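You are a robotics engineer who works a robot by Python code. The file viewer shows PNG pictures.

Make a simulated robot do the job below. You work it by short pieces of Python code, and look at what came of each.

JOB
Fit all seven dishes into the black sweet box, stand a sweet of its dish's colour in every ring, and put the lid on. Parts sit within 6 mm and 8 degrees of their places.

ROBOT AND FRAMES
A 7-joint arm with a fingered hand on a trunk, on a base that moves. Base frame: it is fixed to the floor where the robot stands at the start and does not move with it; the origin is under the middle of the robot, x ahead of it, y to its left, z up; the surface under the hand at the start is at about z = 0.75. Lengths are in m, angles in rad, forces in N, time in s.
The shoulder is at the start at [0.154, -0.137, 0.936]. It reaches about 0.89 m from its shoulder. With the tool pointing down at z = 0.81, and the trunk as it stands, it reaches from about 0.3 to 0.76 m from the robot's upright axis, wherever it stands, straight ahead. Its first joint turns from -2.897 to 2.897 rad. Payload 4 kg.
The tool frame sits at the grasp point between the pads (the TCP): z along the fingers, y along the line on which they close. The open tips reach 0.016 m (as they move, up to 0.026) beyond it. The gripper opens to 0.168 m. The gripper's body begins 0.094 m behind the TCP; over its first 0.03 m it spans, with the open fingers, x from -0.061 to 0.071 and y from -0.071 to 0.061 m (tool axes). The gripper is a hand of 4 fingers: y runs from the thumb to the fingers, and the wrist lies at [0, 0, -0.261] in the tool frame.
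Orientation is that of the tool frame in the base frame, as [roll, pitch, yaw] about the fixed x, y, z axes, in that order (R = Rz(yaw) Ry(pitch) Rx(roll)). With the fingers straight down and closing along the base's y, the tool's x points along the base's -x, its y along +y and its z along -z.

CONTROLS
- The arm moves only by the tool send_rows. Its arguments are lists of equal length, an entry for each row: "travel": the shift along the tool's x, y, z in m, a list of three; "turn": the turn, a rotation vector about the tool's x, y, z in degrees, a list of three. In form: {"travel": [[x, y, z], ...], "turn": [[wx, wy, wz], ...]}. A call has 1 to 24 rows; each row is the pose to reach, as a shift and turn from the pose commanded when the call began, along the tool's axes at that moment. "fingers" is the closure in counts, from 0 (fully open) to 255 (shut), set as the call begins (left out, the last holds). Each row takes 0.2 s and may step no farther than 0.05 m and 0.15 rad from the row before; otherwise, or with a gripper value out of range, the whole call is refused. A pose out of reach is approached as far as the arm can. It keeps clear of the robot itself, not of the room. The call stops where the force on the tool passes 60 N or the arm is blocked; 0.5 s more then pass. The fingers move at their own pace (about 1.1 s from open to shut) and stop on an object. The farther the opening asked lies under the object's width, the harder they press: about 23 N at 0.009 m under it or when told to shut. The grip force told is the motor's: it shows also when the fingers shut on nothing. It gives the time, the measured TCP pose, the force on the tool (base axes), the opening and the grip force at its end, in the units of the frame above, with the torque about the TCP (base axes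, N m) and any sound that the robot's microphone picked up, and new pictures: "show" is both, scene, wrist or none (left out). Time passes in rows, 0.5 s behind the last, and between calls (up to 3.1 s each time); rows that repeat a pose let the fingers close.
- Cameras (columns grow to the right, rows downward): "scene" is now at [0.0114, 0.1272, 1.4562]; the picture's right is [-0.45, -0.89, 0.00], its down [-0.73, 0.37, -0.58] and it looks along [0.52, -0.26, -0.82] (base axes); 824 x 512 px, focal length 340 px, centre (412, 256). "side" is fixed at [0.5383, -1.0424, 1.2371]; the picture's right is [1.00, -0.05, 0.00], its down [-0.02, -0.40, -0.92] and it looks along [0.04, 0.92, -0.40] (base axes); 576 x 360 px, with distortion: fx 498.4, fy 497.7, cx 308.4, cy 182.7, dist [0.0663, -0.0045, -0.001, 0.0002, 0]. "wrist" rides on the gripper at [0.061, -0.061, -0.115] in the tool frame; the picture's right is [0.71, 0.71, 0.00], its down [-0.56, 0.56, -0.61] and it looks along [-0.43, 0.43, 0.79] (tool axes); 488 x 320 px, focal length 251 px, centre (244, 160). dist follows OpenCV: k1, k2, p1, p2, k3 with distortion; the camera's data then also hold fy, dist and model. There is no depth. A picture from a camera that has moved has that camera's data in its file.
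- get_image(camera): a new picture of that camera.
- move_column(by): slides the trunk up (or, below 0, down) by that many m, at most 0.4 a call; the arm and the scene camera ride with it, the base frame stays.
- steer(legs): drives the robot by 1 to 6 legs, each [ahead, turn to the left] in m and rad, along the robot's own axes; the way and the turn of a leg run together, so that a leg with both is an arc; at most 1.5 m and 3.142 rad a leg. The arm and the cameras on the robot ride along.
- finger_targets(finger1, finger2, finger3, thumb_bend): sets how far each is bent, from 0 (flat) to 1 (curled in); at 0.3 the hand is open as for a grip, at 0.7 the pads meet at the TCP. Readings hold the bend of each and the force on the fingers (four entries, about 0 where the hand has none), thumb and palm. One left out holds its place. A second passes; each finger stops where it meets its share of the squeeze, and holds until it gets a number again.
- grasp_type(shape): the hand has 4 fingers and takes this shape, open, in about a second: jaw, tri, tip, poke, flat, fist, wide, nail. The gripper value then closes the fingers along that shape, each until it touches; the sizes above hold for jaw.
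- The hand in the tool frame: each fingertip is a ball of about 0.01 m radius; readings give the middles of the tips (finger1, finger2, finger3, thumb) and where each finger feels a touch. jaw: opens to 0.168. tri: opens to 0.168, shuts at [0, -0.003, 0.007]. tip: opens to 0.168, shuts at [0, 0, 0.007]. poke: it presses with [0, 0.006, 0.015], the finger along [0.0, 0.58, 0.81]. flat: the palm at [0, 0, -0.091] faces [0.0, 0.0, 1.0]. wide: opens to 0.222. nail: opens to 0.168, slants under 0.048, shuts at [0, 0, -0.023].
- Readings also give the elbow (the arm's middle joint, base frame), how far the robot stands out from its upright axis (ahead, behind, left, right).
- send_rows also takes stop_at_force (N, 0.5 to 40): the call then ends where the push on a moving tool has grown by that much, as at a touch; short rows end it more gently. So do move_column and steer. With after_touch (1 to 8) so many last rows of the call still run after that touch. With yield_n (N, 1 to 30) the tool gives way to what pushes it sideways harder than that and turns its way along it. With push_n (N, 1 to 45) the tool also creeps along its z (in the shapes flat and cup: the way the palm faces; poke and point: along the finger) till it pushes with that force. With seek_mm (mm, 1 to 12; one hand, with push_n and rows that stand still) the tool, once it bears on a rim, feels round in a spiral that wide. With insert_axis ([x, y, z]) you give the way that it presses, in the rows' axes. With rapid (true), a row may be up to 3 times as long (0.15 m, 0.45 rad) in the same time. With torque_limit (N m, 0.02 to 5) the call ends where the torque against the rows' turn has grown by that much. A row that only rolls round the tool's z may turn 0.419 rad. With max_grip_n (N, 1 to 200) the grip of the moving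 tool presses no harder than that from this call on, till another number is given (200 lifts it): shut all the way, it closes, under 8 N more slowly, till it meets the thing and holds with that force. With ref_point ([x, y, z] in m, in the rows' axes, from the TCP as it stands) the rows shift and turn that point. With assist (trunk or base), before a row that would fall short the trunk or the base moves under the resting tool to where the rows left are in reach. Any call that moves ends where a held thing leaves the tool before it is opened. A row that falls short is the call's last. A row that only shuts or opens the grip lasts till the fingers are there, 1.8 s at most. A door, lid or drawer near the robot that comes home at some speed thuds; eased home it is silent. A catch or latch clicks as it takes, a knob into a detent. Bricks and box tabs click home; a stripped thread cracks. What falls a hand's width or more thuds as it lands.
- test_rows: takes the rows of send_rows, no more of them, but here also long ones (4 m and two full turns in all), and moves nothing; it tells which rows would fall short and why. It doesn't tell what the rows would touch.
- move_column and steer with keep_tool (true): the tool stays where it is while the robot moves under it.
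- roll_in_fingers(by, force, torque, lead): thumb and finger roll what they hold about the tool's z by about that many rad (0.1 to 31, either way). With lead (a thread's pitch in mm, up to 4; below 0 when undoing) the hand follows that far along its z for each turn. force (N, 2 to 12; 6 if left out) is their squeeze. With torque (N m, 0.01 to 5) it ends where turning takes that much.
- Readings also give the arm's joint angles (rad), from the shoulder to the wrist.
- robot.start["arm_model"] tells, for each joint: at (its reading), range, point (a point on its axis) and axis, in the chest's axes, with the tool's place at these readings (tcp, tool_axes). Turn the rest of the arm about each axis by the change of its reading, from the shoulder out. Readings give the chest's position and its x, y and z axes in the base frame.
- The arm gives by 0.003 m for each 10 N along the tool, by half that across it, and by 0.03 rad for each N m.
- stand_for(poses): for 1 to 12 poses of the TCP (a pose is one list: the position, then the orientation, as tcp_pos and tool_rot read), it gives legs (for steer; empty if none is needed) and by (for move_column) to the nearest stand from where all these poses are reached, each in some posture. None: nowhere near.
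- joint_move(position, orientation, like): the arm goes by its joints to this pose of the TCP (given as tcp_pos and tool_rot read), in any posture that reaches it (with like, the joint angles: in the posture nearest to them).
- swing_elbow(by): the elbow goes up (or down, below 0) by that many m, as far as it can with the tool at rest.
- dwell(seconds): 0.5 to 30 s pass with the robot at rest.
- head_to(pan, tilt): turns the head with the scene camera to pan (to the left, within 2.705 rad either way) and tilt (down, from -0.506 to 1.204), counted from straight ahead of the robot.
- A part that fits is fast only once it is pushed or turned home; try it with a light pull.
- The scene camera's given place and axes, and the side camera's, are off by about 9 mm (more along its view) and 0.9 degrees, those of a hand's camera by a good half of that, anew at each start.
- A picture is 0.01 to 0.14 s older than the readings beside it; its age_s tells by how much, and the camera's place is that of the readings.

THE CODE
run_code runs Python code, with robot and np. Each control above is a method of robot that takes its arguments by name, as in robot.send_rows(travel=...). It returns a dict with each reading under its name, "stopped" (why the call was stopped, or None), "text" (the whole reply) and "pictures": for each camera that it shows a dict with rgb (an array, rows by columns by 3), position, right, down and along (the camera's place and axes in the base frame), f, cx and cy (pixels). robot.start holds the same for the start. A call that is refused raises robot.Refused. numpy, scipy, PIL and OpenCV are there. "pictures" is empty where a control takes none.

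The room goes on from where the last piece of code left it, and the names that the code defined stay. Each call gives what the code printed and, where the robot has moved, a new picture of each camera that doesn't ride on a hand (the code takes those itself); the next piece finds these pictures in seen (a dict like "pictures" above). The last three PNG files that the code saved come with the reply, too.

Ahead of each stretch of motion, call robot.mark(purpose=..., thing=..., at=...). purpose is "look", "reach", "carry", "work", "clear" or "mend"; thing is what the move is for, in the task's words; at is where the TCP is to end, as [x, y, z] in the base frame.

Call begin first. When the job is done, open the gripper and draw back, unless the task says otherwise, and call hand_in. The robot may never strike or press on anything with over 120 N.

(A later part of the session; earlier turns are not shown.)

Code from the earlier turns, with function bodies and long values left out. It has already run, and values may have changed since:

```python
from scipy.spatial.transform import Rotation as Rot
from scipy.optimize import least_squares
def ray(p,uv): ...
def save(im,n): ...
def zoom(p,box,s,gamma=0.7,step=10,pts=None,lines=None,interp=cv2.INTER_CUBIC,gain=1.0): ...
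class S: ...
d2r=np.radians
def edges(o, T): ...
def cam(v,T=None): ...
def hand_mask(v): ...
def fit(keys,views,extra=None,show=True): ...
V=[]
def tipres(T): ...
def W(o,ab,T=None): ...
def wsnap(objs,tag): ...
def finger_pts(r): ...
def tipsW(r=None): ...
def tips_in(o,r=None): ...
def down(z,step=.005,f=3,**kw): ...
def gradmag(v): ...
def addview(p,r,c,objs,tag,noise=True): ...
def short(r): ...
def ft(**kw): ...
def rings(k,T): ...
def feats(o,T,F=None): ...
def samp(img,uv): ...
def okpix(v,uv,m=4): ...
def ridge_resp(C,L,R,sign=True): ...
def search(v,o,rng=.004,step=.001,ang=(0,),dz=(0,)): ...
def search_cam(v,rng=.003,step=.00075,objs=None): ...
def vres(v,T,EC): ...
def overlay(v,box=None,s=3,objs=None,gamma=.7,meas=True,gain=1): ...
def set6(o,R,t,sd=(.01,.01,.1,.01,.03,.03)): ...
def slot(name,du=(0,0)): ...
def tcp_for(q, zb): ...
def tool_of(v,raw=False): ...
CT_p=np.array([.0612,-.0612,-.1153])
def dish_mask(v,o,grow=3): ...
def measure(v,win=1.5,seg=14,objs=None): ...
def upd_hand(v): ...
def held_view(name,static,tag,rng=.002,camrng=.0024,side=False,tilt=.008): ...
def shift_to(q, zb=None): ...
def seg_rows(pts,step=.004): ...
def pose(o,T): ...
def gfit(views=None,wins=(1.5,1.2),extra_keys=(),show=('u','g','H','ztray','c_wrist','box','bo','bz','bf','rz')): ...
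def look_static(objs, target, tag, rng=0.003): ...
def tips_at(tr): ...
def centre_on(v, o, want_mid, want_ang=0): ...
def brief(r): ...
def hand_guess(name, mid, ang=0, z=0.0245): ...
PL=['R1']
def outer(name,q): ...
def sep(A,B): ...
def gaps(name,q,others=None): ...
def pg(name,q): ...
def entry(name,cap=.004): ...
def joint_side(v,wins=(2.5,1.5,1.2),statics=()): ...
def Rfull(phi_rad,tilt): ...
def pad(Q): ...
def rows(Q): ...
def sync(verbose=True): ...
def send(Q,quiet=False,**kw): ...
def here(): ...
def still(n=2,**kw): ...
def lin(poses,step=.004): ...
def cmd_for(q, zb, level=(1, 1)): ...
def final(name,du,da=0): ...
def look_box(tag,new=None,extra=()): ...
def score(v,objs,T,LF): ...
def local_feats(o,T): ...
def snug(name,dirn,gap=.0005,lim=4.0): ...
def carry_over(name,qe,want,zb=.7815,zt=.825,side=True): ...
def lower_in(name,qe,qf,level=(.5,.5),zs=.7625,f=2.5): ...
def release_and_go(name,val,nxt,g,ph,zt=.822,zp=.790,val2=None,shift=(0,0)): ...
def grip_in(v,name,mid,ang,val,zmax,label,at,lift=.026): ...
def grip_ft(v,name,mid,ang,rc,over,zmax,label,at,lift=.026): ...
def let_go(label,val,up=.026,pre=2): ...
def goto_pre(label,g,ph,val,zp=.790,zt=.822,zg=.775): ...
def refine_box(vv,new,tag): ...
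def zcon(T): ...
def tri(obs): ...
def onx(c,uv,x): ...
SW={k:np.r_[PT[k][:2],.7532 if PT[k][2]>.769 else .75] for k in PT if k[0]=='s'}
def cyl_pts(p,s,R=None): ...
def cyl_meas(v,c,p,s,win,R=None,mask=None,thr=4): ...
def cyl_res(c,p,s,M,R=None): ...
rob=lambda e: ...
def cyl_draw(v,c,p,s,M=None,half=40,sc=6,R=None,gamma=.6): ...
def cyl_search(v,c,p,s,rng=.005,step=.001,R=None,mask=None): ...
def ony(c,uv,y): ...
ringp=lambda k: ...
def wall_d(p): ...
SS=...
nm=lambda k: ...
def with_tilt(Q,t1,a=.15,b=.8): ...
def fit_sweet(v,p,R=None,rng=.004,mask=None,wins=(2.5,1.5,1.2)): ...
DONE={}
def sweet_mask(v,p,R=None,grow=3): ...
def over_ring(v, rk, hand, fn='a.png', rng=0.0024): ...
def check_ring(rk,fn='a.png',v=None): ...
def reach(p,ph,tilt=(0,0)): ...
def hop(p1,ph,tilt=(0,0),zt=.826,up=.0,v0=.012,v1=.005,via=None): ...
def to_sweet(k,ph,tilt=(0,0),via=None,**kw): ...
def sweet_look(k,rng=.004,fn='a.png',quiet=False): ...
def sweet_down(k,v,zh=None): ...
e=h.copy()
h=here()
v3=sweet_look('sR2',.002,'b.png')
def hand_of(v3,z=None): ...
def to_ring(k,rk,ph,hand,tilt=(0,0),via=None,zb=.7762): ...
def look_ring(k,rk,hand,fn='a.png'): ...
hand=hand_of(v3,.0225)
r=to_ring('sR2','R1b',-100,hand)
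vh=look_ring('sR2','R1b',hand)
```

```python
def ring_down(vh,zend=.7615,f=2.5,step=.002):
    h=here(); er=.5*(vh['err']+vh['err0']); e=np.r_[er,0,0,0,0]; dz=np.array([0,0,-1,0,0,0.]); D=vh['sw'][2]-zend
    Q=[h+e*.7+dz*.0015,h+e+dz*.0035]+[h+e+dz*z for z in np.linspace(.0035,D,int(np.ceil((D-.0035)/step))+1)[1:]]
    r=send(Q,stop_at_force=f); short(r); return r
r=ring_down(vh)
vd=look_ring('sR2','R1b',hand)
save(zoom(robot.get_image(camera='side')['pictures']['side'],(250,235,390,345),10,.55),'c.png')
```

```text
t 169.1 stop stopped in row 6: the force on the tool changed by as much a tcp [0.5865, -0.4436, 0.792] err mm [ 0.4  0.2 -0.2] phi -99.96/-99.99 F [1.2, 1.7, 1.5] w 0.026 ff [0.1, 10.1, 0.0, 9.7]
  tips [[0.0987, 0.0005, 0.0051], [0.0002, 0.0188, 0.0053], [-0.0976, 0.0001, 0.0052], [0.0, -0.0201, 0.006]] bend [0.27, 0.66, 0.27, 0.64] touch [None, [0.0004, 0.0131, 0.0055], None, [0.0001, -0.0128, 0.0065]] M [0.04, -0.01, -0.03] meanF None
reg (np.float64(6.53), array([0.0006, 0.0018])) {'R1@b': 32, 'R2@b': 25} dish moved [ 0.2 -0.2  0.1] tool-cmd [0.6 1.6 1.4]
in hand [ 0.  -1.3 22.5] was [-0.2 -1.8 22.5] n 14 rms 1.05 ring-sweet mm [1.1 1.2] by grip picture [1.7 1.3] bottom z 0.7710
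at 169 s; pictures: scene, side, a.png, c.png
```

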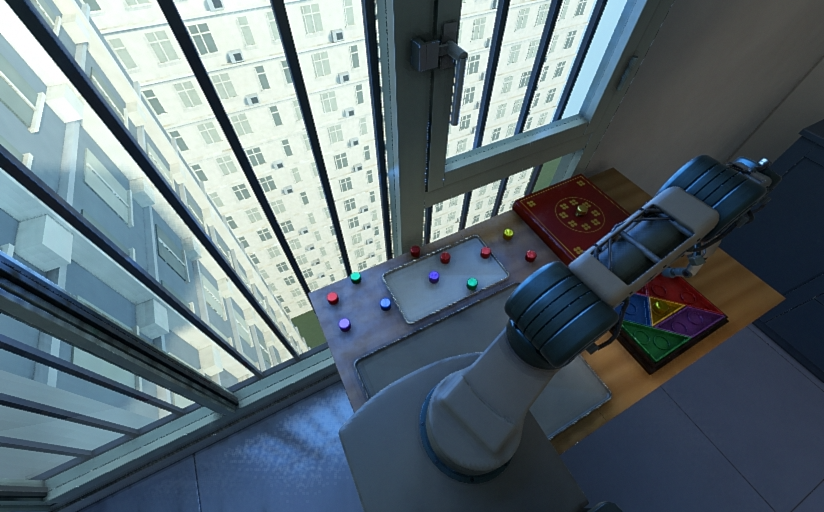

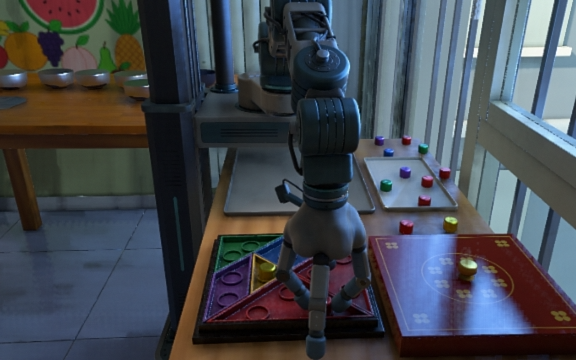

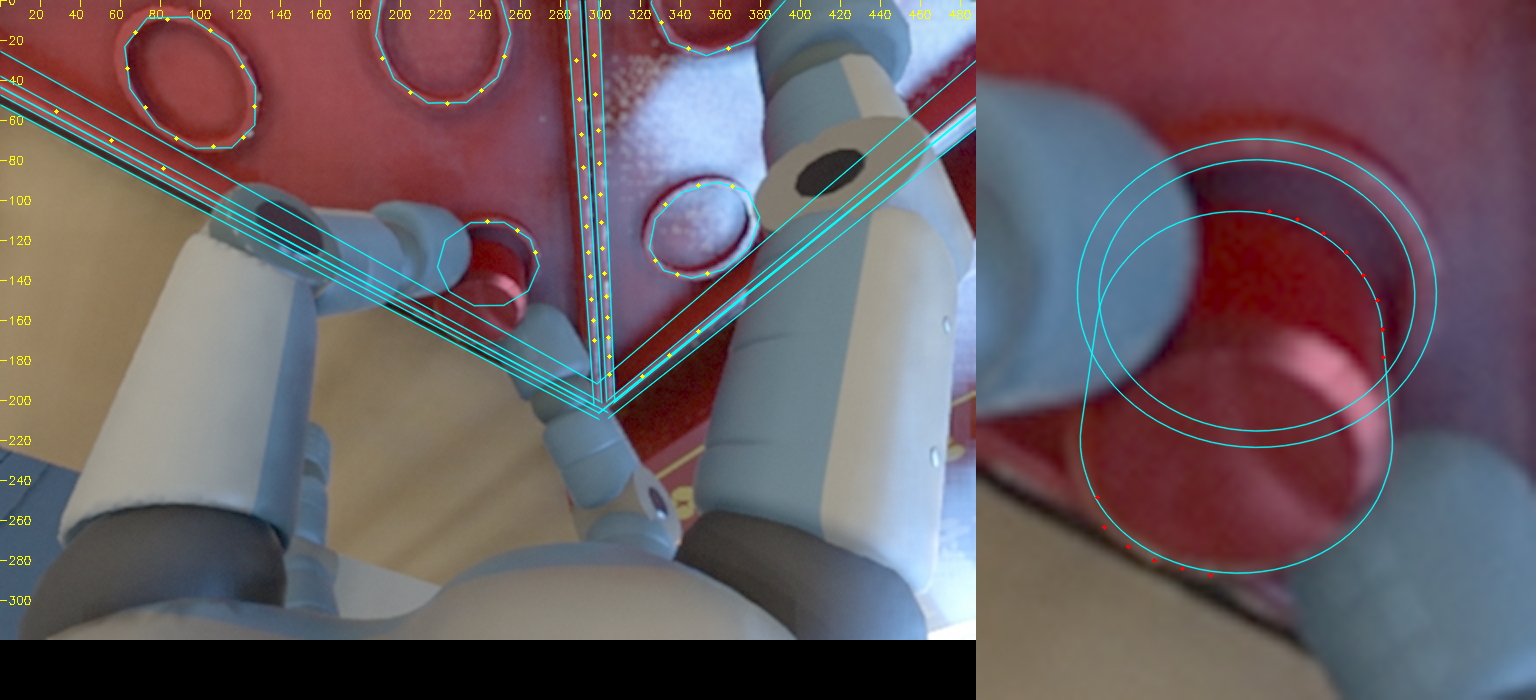

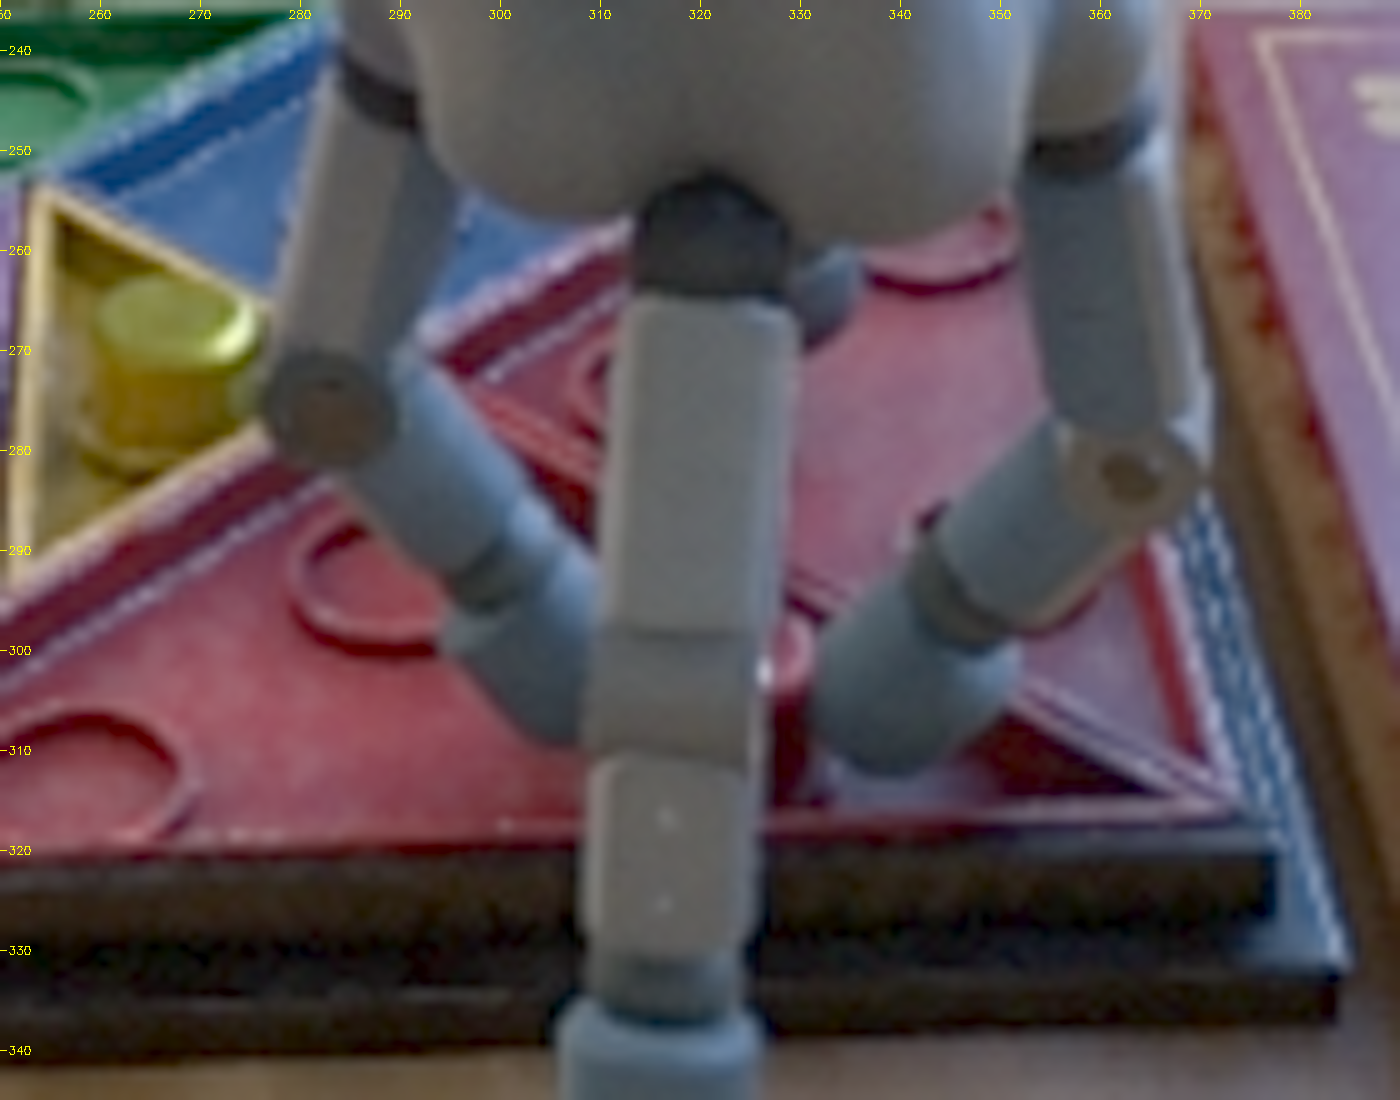

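```python
ZV=.0257  # the sweet's bottom below the TCP in the wrist picture's own depth scale
h=here(); e=np.r_[.0008,.0021,0,0,0,0]; dz=np.array([0,0,-1,0,0,0.])
r=send([h+e*.7-dz*.0005,h+e-dz*.0003]+[h+e+dz*z for z in (.0012,.0027,.0042,.0057,.007)],stop_at_force=3); short(r)
hand=hand_of(v3,ZV)
vd=look_ring('sR2','R1b',hand)
save(zoom(robot.get_image(camera='side')['pictures']['side'],(250,235,390,345),10,.55),'c.png')
```

```text
t 171.2 stop stopped in row 7: the force on the tool changed by as much a tcp [0.5864, -0.4414, 0.7873] err mm [-0.6  0.   0.3] phi -100.07/-100.00 F [-0.1, 0.7, 2.2] w 0.0251 ff [0.1, 10.3, 0.0, 10.4]
  tips [[0.0987, 0.0005, 0.0051], [-0.0005, 0.0185, 0.0059], [-0.0976, 0.0001, 0.0052], [0.0, -0.0201, 0.006]] bend [0.27, 0.66, 0.27, 0.64] touch [None, [0.0002, 0.0128, 0.0061], None, [-0.0006, -0.0141, 0.006]] M [0.0, 0.01, -0.03] meanF None
reg (np.float64(6.95), array([ 0.0006, -0.    ])) {'R1@b': 29, 'R2@b': 23} dish moved [-0.1  0.1 -0.1] tool-cmd [0.  1.  1.3]
in hand [-1.5  0.2 25.7] was [-1.6 -0.5 25.7] n 8 rms 0.58 ring-sweet mm [-0.4  1.1] by grip picture [0.2 1.1] bottom z 0.7627
at 171 s; pictures: scene, side, a.png, c.png
```

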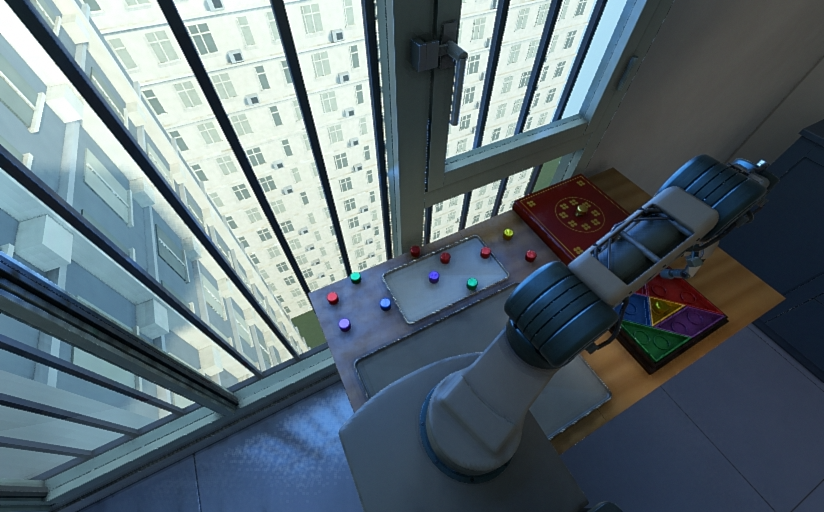

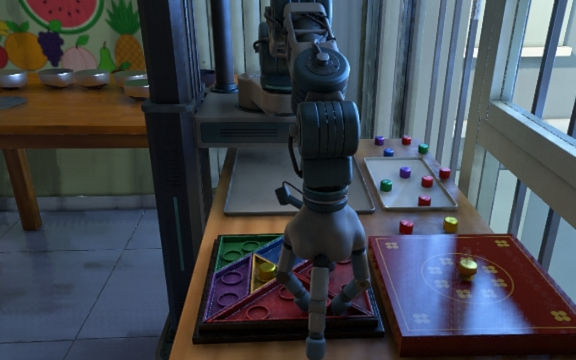

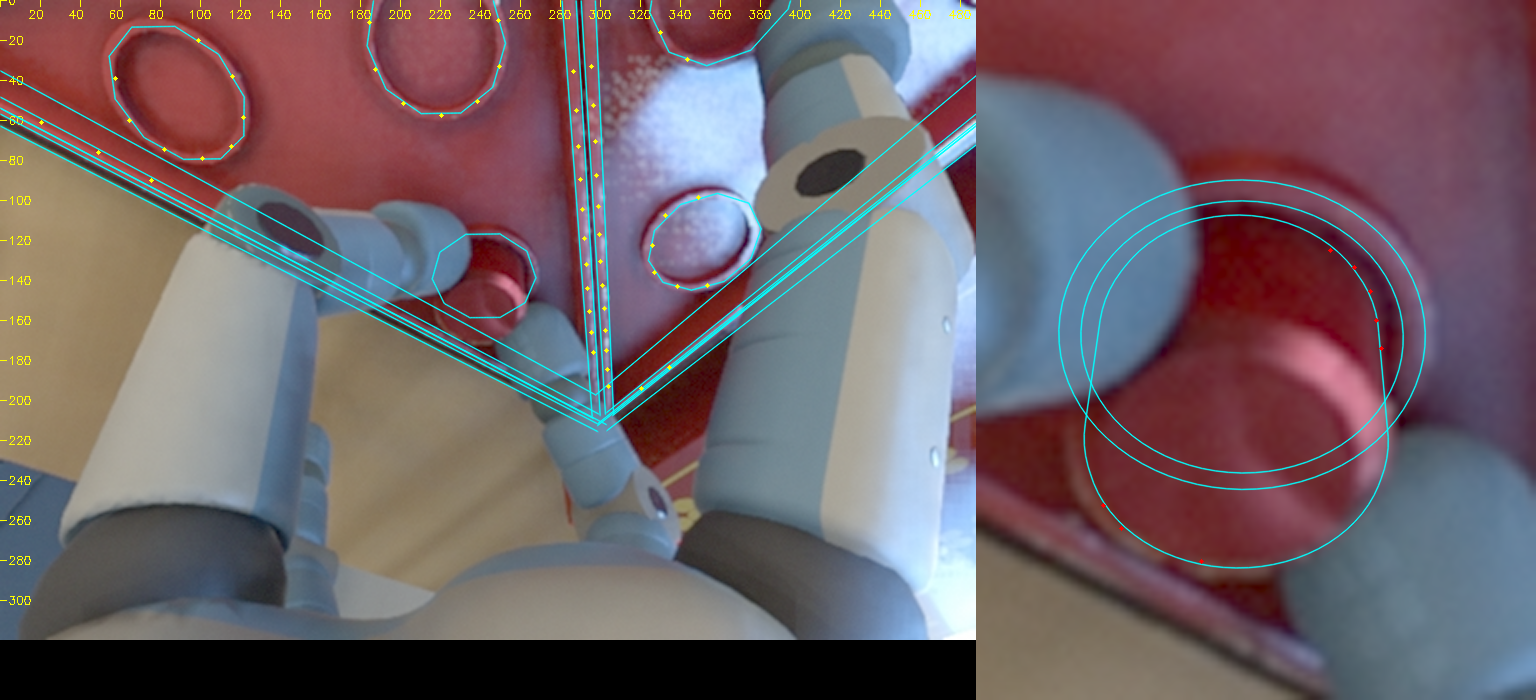

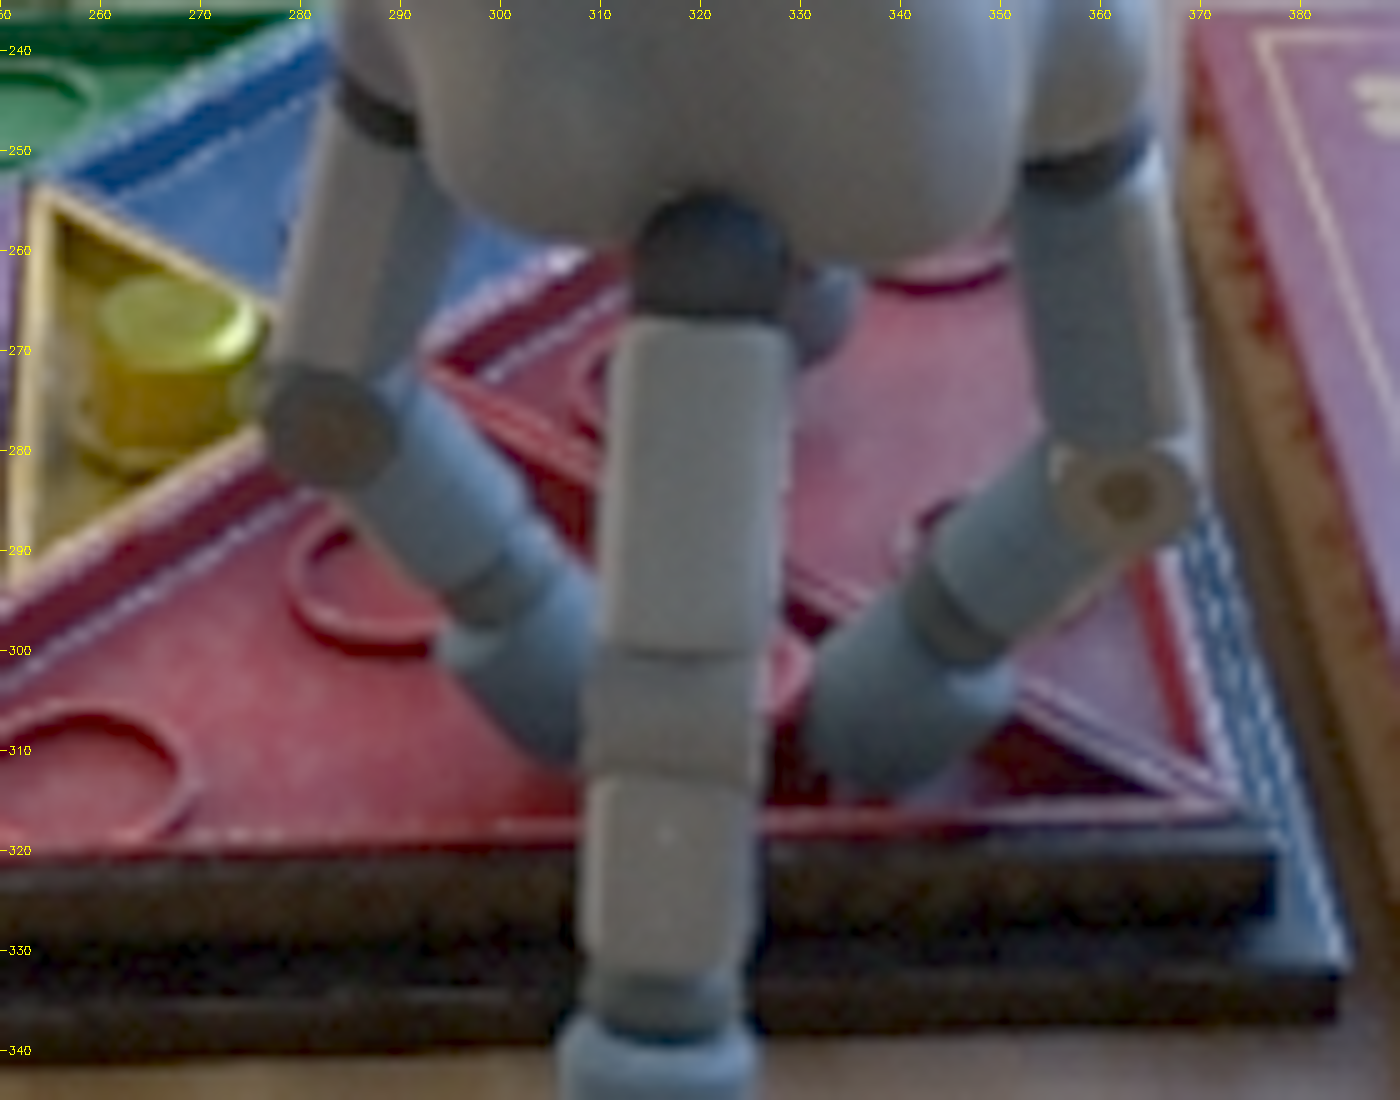

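```python
ZF=.763
def sweet_look(k,rng=.004,fn='a.png',quiet=False):
    v=wsnap([],k+' look'); Rt,tt=tool_of(v); dz=.7*(tt[2]-S.p[2]-.0006)   # most of a height mismatch is noise in the camera's place
    p,M,e=fit_sweet(v,SW[k]+np.r_[(tt-S.p)[:2]*.6,dz-.0028],rng=rng)
    v['sw']=p; v['rel']=p-tt; v['hand']=Rt.T@(p-tt)
    print(k,'at',p.round(4),'in tool',((Rt.T@(p+[0,0,.018]-tt))*1000).round(1),'n',len(M[0]),'rms %.2f'%e,'tool-cmd',((tt-S.p)*1000).round(1))
    if fn: save(np.hstack([zoom(v['p'],(0,0,488,320),2,.6,0),cyl_draw(v,cam(v),p,SS,M,40,8)]),fn)
    return v
if let_go('red sweet',201,up=.030):
    DONE['R1b']='sR2'; vc=check_ring('R1b','b.png')
    r=to_sweet('sR3',-92)
    v=sweet_look('sR3')
    save(zoom(robot.get_image(camera='side')['pictures']['side'],(185,195,395,350),7,.55),'c.png')
```

```text
t 173.4 stop  tcp [0.5872, -0.4418, 0.817] err mm [ 0.2 -0.4 -0. ] phi -100.07/-100.00 F [-0.1, -1.2, 0.3] w 0.034 ff [0.1, 0.1, 0.1, 0.0]
  tips [[0.1237, -0.0002, -0.0138], [-0.0004, 0.028, 0.007], [-0.1243, 0.0007, -0.0134], [-0.0001, -0.0261, 0.0072]] bend [0.04, 0.62, 0.05, 0.62] touch None M [0.02, -0.02, 0.03] meanF None
R1b sweet - ring mm [-0.4  1.8] n 20 rms 1.29 dish moved [ 0.4 -0.5  0.2]
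t 176.4 stop  tcp [0.8347, -0.0771, 0.7964] err mm [ 0.3 -1.4  1.2] phi -92.22/-92.00 F [-0.9, -0.1, -0.5] w 0.034 ff [0.0, 0.1, 0.1, 0.1]
  tips [[0.1237, -0.0002, -0.0138], [-0.0004, 0.028, 0.007], [-0.1243, 0.0007, -0.0134], [-0.0001, -0.0261, 0.0072]] bend [0.04, 0.62, 0.05, 0.62] touch None M [-0.02, 0.03, 0.0] meanF None
sR3 at [ 0.8353 -0.0769  0.7509] in tool [-1.   2.8 29. ] n 22 rms 1.02 tool-cmd [-1.8 -0.1  2.8]
at 176 s; pictures: scene, side, b.png, a.png, c.png
```

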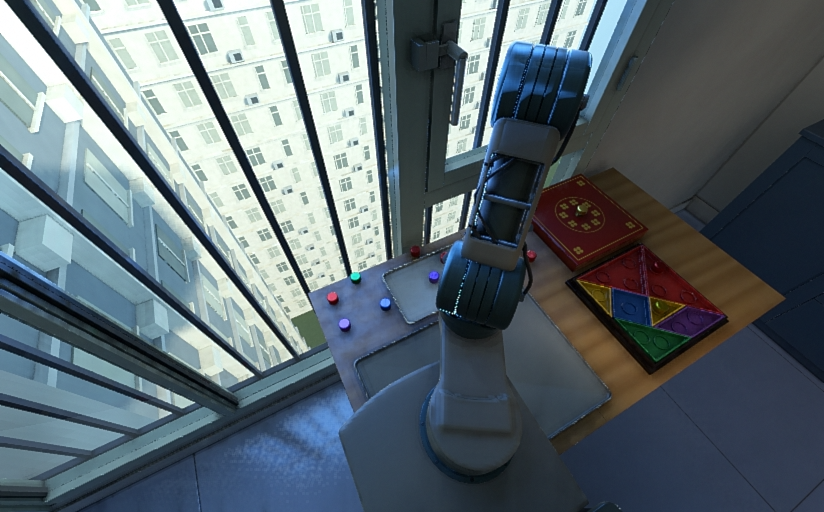

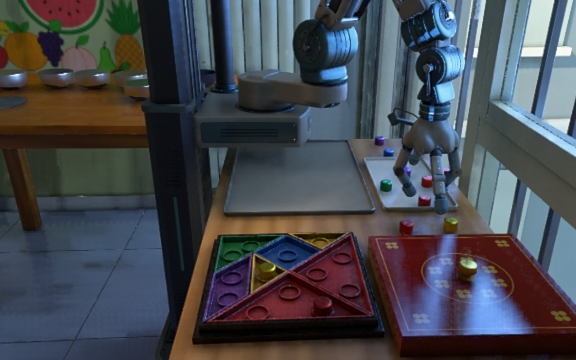

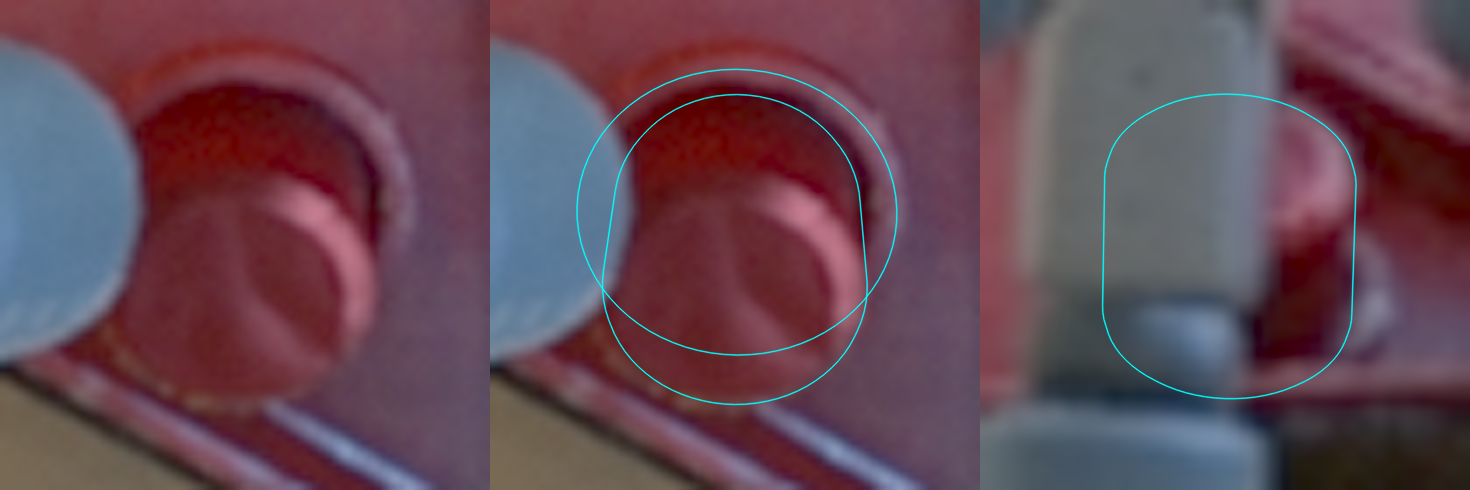

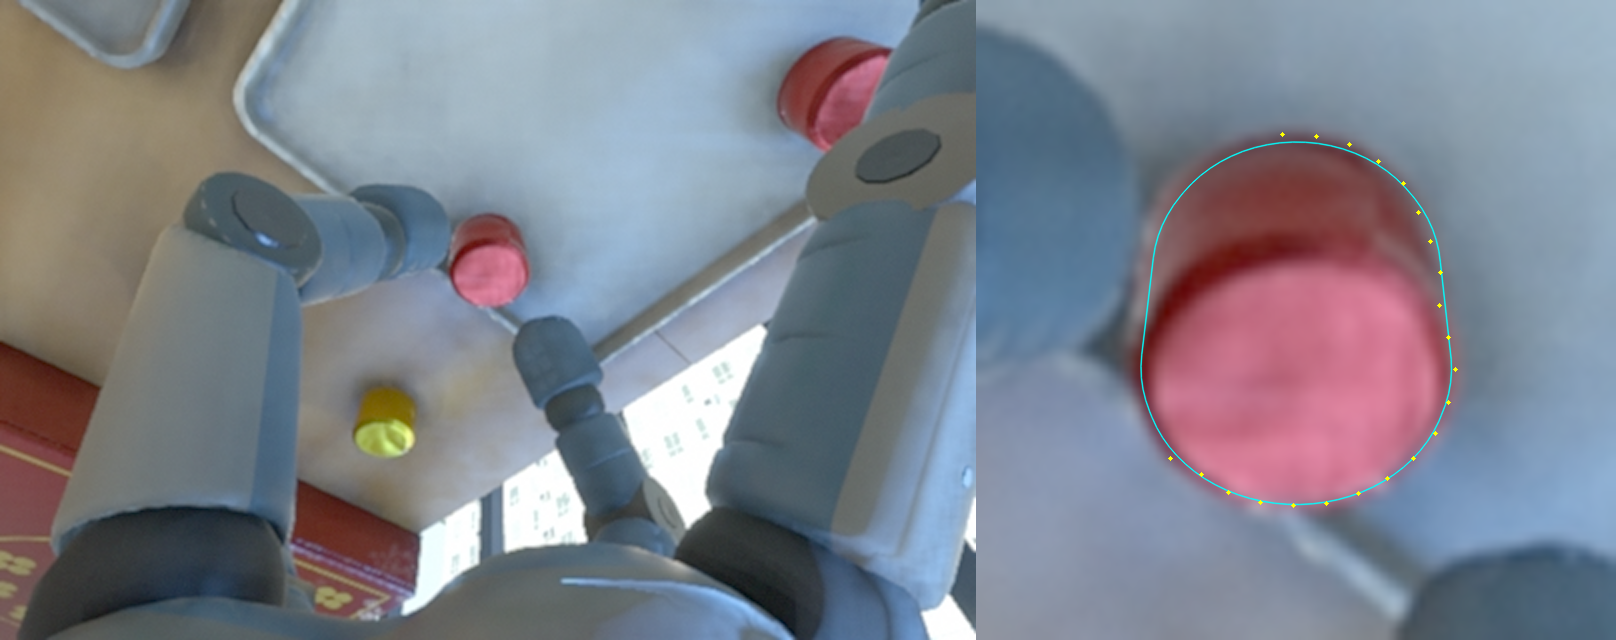

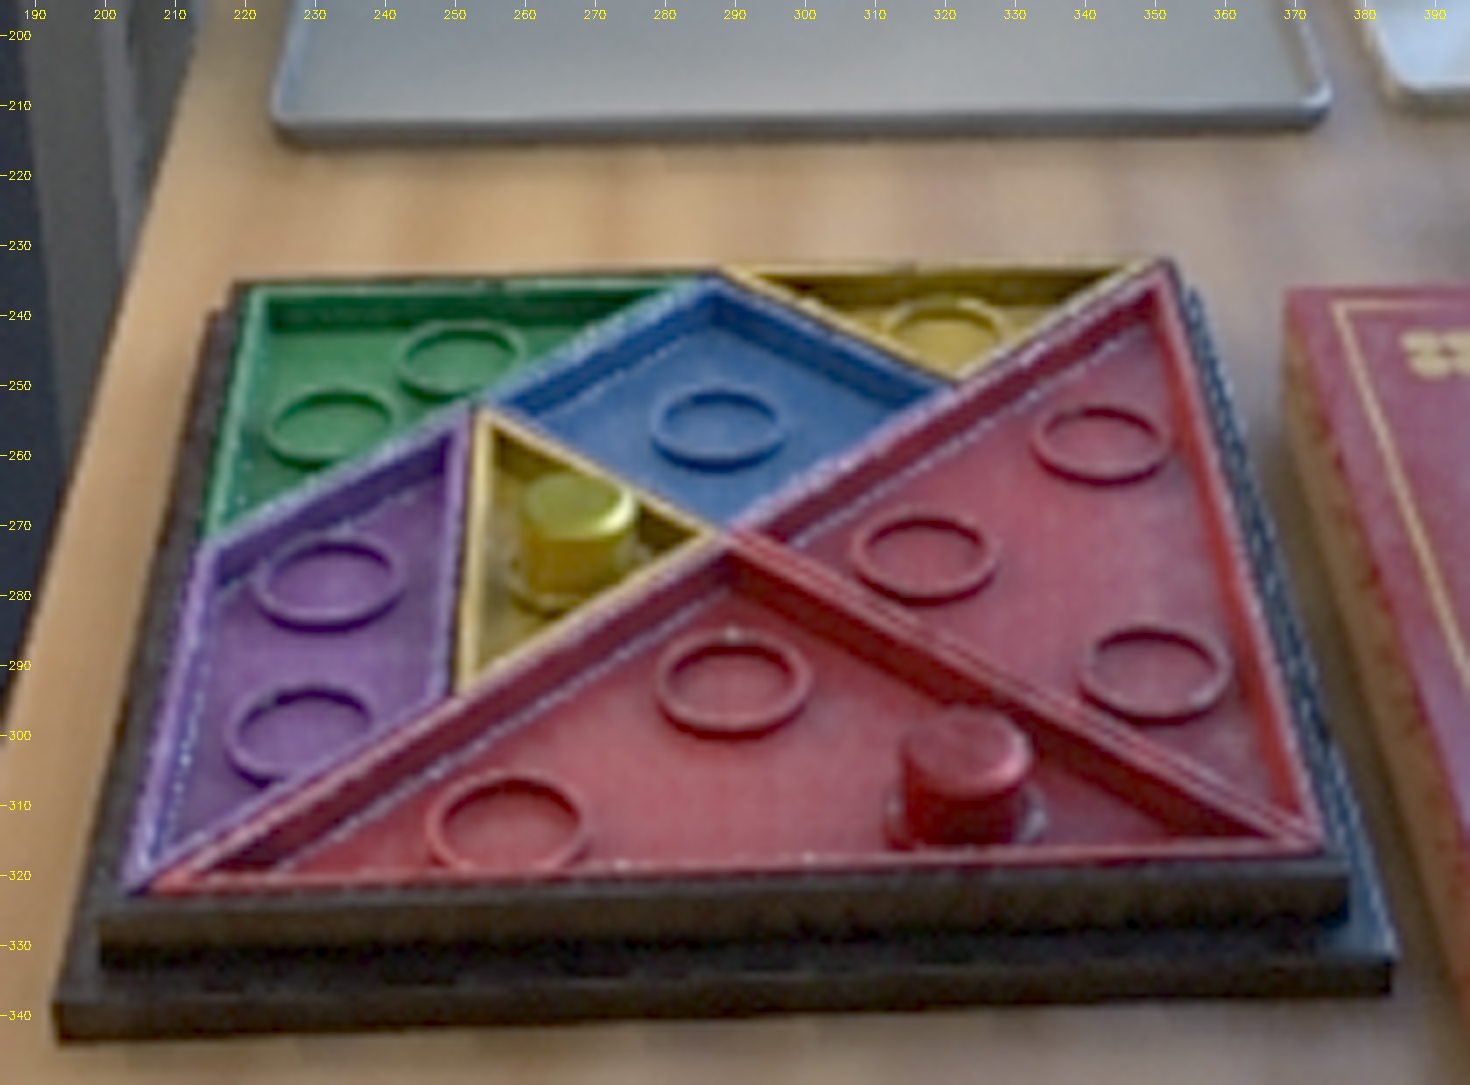

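```python
SS=SS*1.02
v=sweet_look('sR3')
r=sweet_down('sR3',v); short(r)
if max(r['finger forces'])<1.5:
    v2=sweet_look('sR3',.002,None)
    r=still(2,fingers=221); short(r); print('gf',r['gripper_force'])
    v3=sweet_look('sR3',.002,'a.png')
    r=ft(finger1=.03,finger3=.03); print('gf',r['gripper_force'])
    v4=sweet_look('sR3',.002,'b.png')
save(zoom(robot.get_image(camera='side')['pictures']['side'],(370,120,510,240),9,.55),'c.png')
```

```text
sR3 at [ 0.8348 -0.0768  0.7509] in tool [-1.   2.3 29.1] n 24 rms 0.80 tool-cmd [-1.8 -0.1  2.8]
t 177.6 stop  tcp [0.8367, -0.0774, 0.773] err mm [ 0.4 -0.9 -1.2] phi -92.22/-92.00 F [-0.3, -0.1, -0.2] w 0.034 ff [0.0, 0.0, 0.0, 0.0]
  tips [[0.1237, -0.0002, -0.0138], [-0.0004, 0.028, 0.007], [-0.1243, 0.0007, -0.0134], [-0.0001, -0.0261, 0.0072]] bend [0.04, 0.62, 0.05, 0.62] touch None M [-0.02, 0.0, -0.01] meanF None
sR3 at [ 0.8363 -0.0764  0.7484] in tool [-0.4  0.4  7. ] n 21 rms 0.82 tool-cmd [-0.5  0.5 -0.9]
t 178.7 stop  tcp [0.8366, -0.0774, 0.7732] err mm [ 0.3 -0.9 -1. ] phi -92.22/-92.00 F [-0.1, 0.1, 0.5] w 0.0246 ff [0.1, 7.4, 0.1, 7.7]
  tips [[0.115, -0.0002, -0.0045], [0.0009, 0.0212, 0.0065], [-0.1129, 0.0002, -0.0049], [0.0003, -0.0205, 0.0064]] bend [0.14, 0.65, 0.14, 0.64] touch [None, [0.0017, 0.0135, 0.0065], None, [0.0013, -0.0124, 0.0062]] M [0.0, 0.02, 0.0] meanF [-0.06, -0.35, -0.22]
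gf 7.6
sR3 at [ 0.8366 -0.0767  0.7485] in tool [-0.8  0.8  7. ] n 16 rms 0.86 tool-cmd [-0.6  0.6 -0.7]
t 179.7 stop  tcp [0.8366, -0.0774, 0.7732] err mm [ 0.3 -0.9 -1. ] phi -92.22/-92.00 F [-0.4, -0.4, -0.3] w 0.1125 ff [0.0, 5.6, 0.1, 5.9]
  tips [[0.1236, -0.0003, -0.0133], [0.0009, 0.0212, 0.0065], [-0.1249, 0.0001, -0.0143], [-0.0007, -0.0206, 0.0059]] bend [0.05, 0.65, 0.04, 0.64] touch [None, [0.0007, 0.0136, 0.0053], None, [0.0007, -0.0136, 0.0057]] M [0.0, -0.01, -0.04] meanF [0.26, 0.35, -0.12]
gf 5.2
sR3 at [ 0.8361 -0.0766  0.7485] in tool [-0.7  0.4  7. ] n 15 rms 0.82 tool-cmd [-0.6  0.6 -0.7]
at 180 s; pictures: scene, side, a.png, b.png, c.png
```

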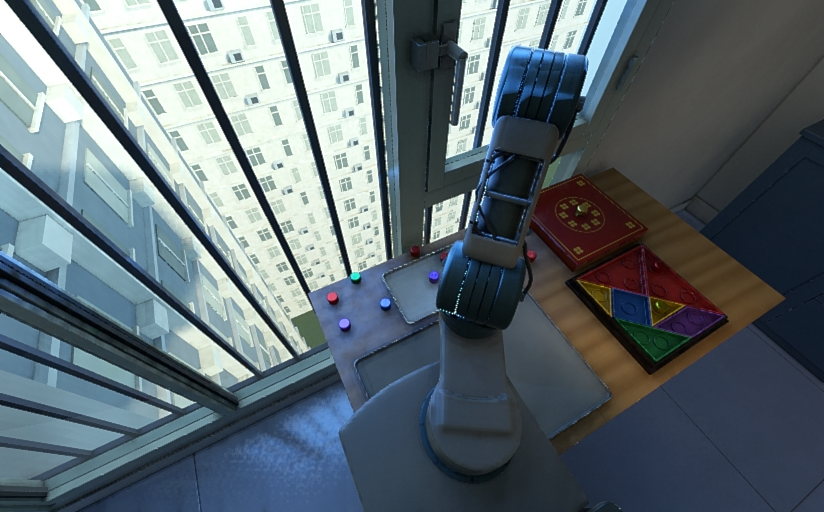

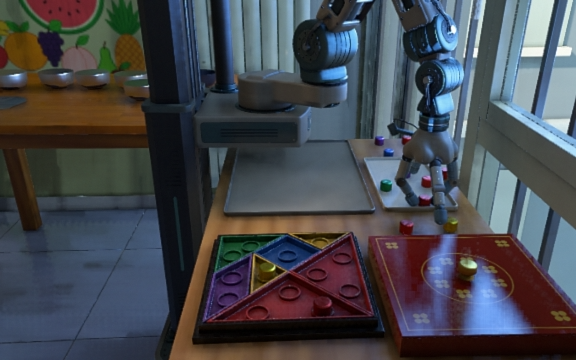

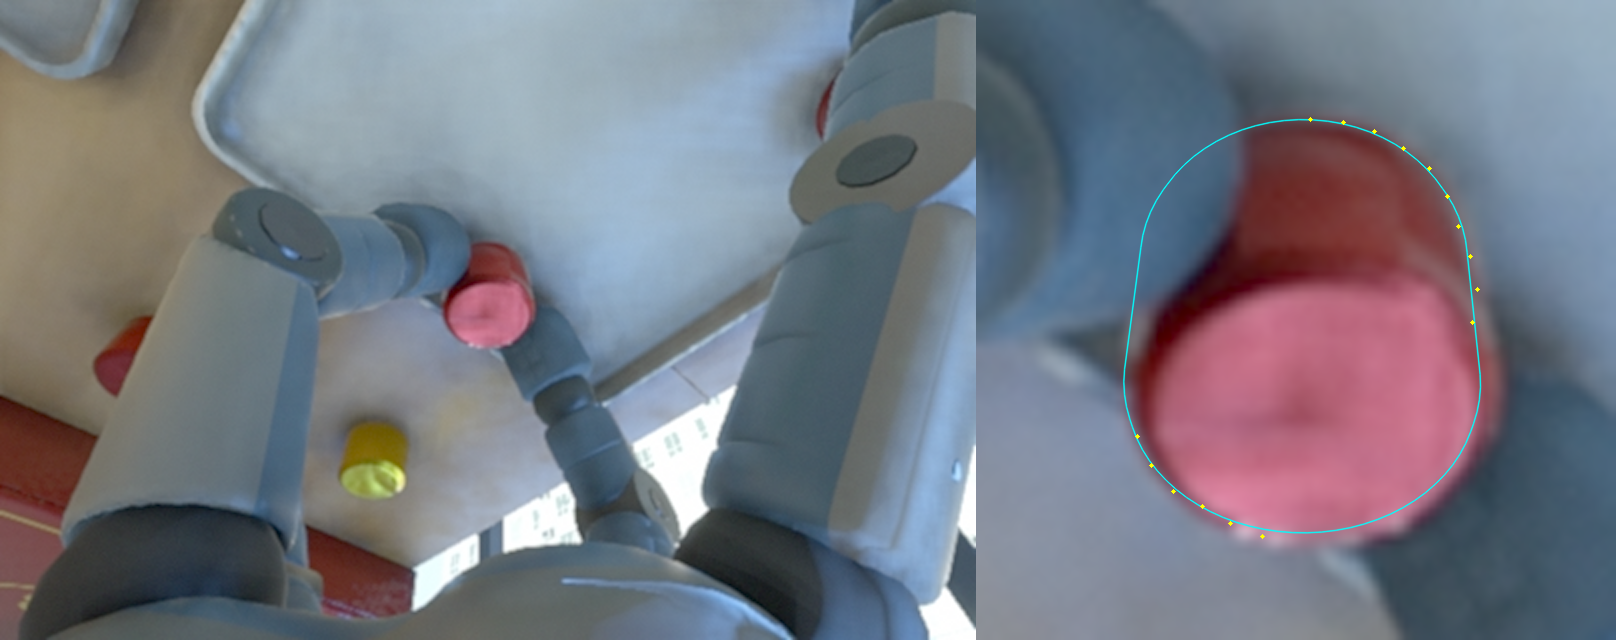

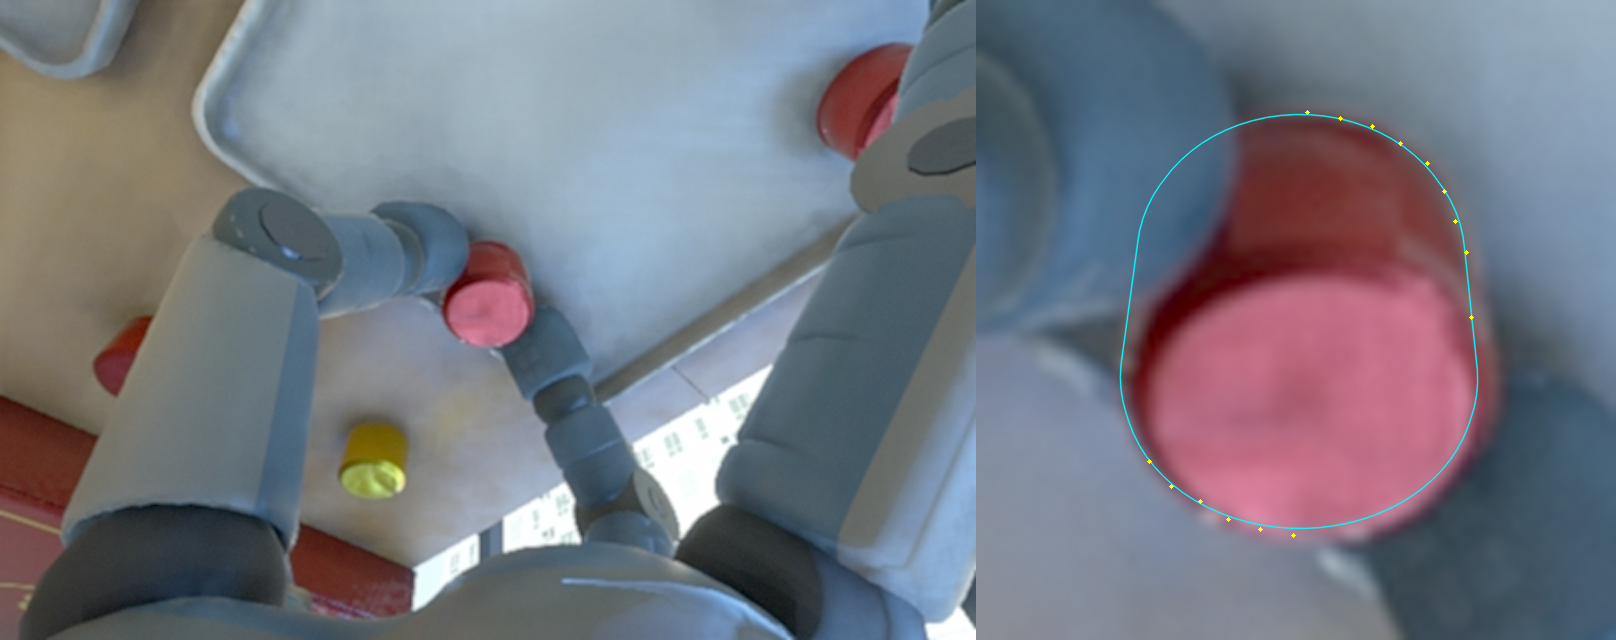

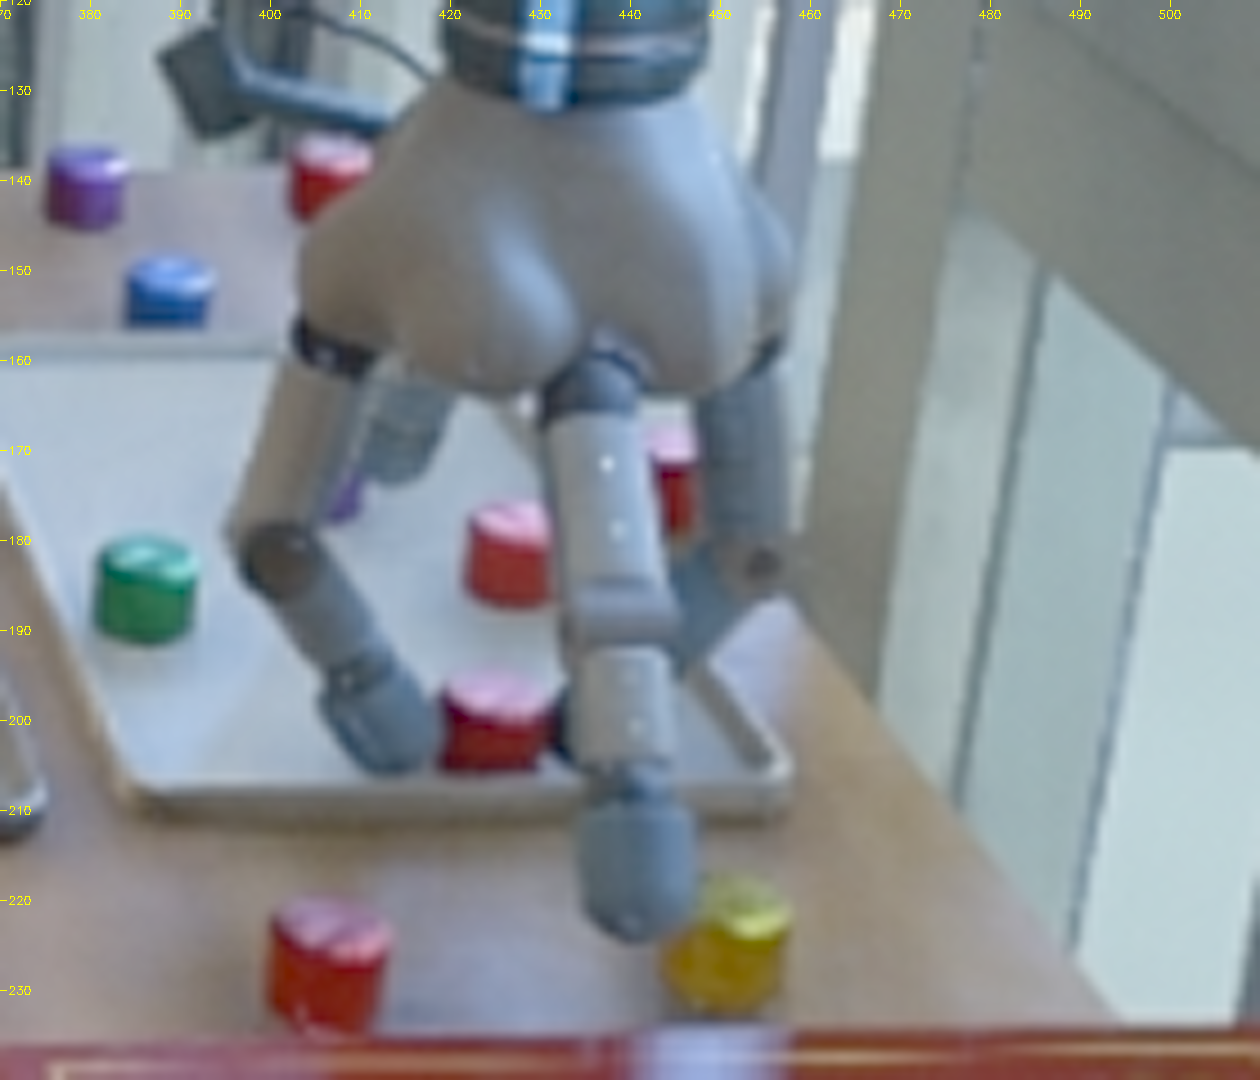

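```python
def thumb_mask(v,rad=.0125):
    c=cam(v); h,w=c['rgb'].shape[:2]; Rt,tt=tool_of(v); tip=np.array(v['r']['fingertips'][3]); tip[0]=0; tip[2]=.0063
    uu,vv_=np.meshgrid(np.arange(w)+.5,np.arange(h)+.5); d=ray(c,np.stack([uu.ravel(),vv_.ravel()],1)); m=np.zeros(h*w,bool)
    for s in np.linspace(0,.03,7):
        e=Rt@(tip+s*np.array([0,-.62,-.78]))+tt-c['position']; m|=e@e-(d@e)**2<rad**2
    return m.reshape(h,w)
def fit_held(v,x0,sig=(.002,.0006,.001),tilt0=(0,0),st=.035,s=None,R0_=None):
    s=SS if s is None else s; c=cam(v); Rt,tt=tool_of(v); mk=thumb_mask(v); Rb=np.diag([1,-1,-1.]) if R0_ is None else R0_
    def geo(x):
        Rl=Rot.from_rotvec([x[3],x[4],0]).as_matrix()@Rb; return tt+Rt@x[:3],Rt@Rl
    x=np.r_[x0,tilt0]; pri=x.copy()
    for wn in (3,2,1.3):
        p,R=geo(x); M=cyl_meas(v,c,p,s,wn,R,mk)
        def f(x_):
            p_,R_=geo(x_); return np.r_[rob(cyl_res(c,p_,s,M,R_))*.6,(x_-pri)/np.r_[sig,st,st]]
        s_=least_squares(f,x,x_scale=.001); x=s_.x
    p,R=geo(x); v['hx']=x; return x,M,p,R,float(np.sqrt(np.mean(cyl_res(c,p,s,M,R)**2))*.35)
hv=[v_ for v_ in V[44:] if v_['c']=='c_wrist' and v_['r']['finger forces'][4]>2 and v_['r']['finger forces'][1]>2]
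ims=[]
for v_ in hv:
    t=np.array(v_['r']['fingertips']); ym=(t[1,1]+t[3,1])/2
    if abs(ym)>.004: continue
    x,M,p,R,e=fit_held(v_,[-.001,0,.025],sig=(.003,.003,.003),st=.06)
    print(v_['tag'],(x[:3]*1000).round(1),np.degrees(x[3:]).round(1),'tips mid %.1f'%(ym*1000),'n',len(M[0]),'rms px %.2f'%e); ims.append(cyl_draw(v_,cam(v_),p,SS,M,36,5,R))
while len(ims)%4: ims.append(ims[0]*0)
save(np.vstack([np.hstack(ims[i:i+4]) for i in range(0,len(ims),4)]),'a.png')
```

```text
sY1 look [-2.6  0.6 25.1] [ 0.3 -1.2] tips mid 1.3 n 26 rms px 0.35
sY1 over [-1.5 -0.1 23.7] [-0.2  1. ] tips mid 1.3 n 27 rms px 0.38
sY1 down [-1.4 -0.5 22.7] [-0.7  0.7] tips mid 0.8 n 26 rms px 0.31
sR2 look [-1.3 -0.7 25.1] [ 1.1 -0.3] tips mid -0.0 n 26 rms px 0.27
sR2 over [-1.2 -0.7 25.6] [0.8 0.2] tips mid -0.1 n 26 rms px 0.26
sR2 over [-0.3 -1.3 23.2] [-2.1  1.1] tips mid -0.6 n 26 rms px 0.30
sR2 over [ 0.3 -2.8 21.6] [-0.9 -0.5] tips mid -0.8 n 26 rms px 0.31
sR3 look [-0.1  0.1 22.8] [ 0.8 -1.8] tips mid 0.3 n 27 rms px 0.47
sR3 look [-0.   0.  23.3] [ 0.1 -1.1] tips mid 0.3 n 28 rms px 0.51
at 180 s; pictures: a.png
```

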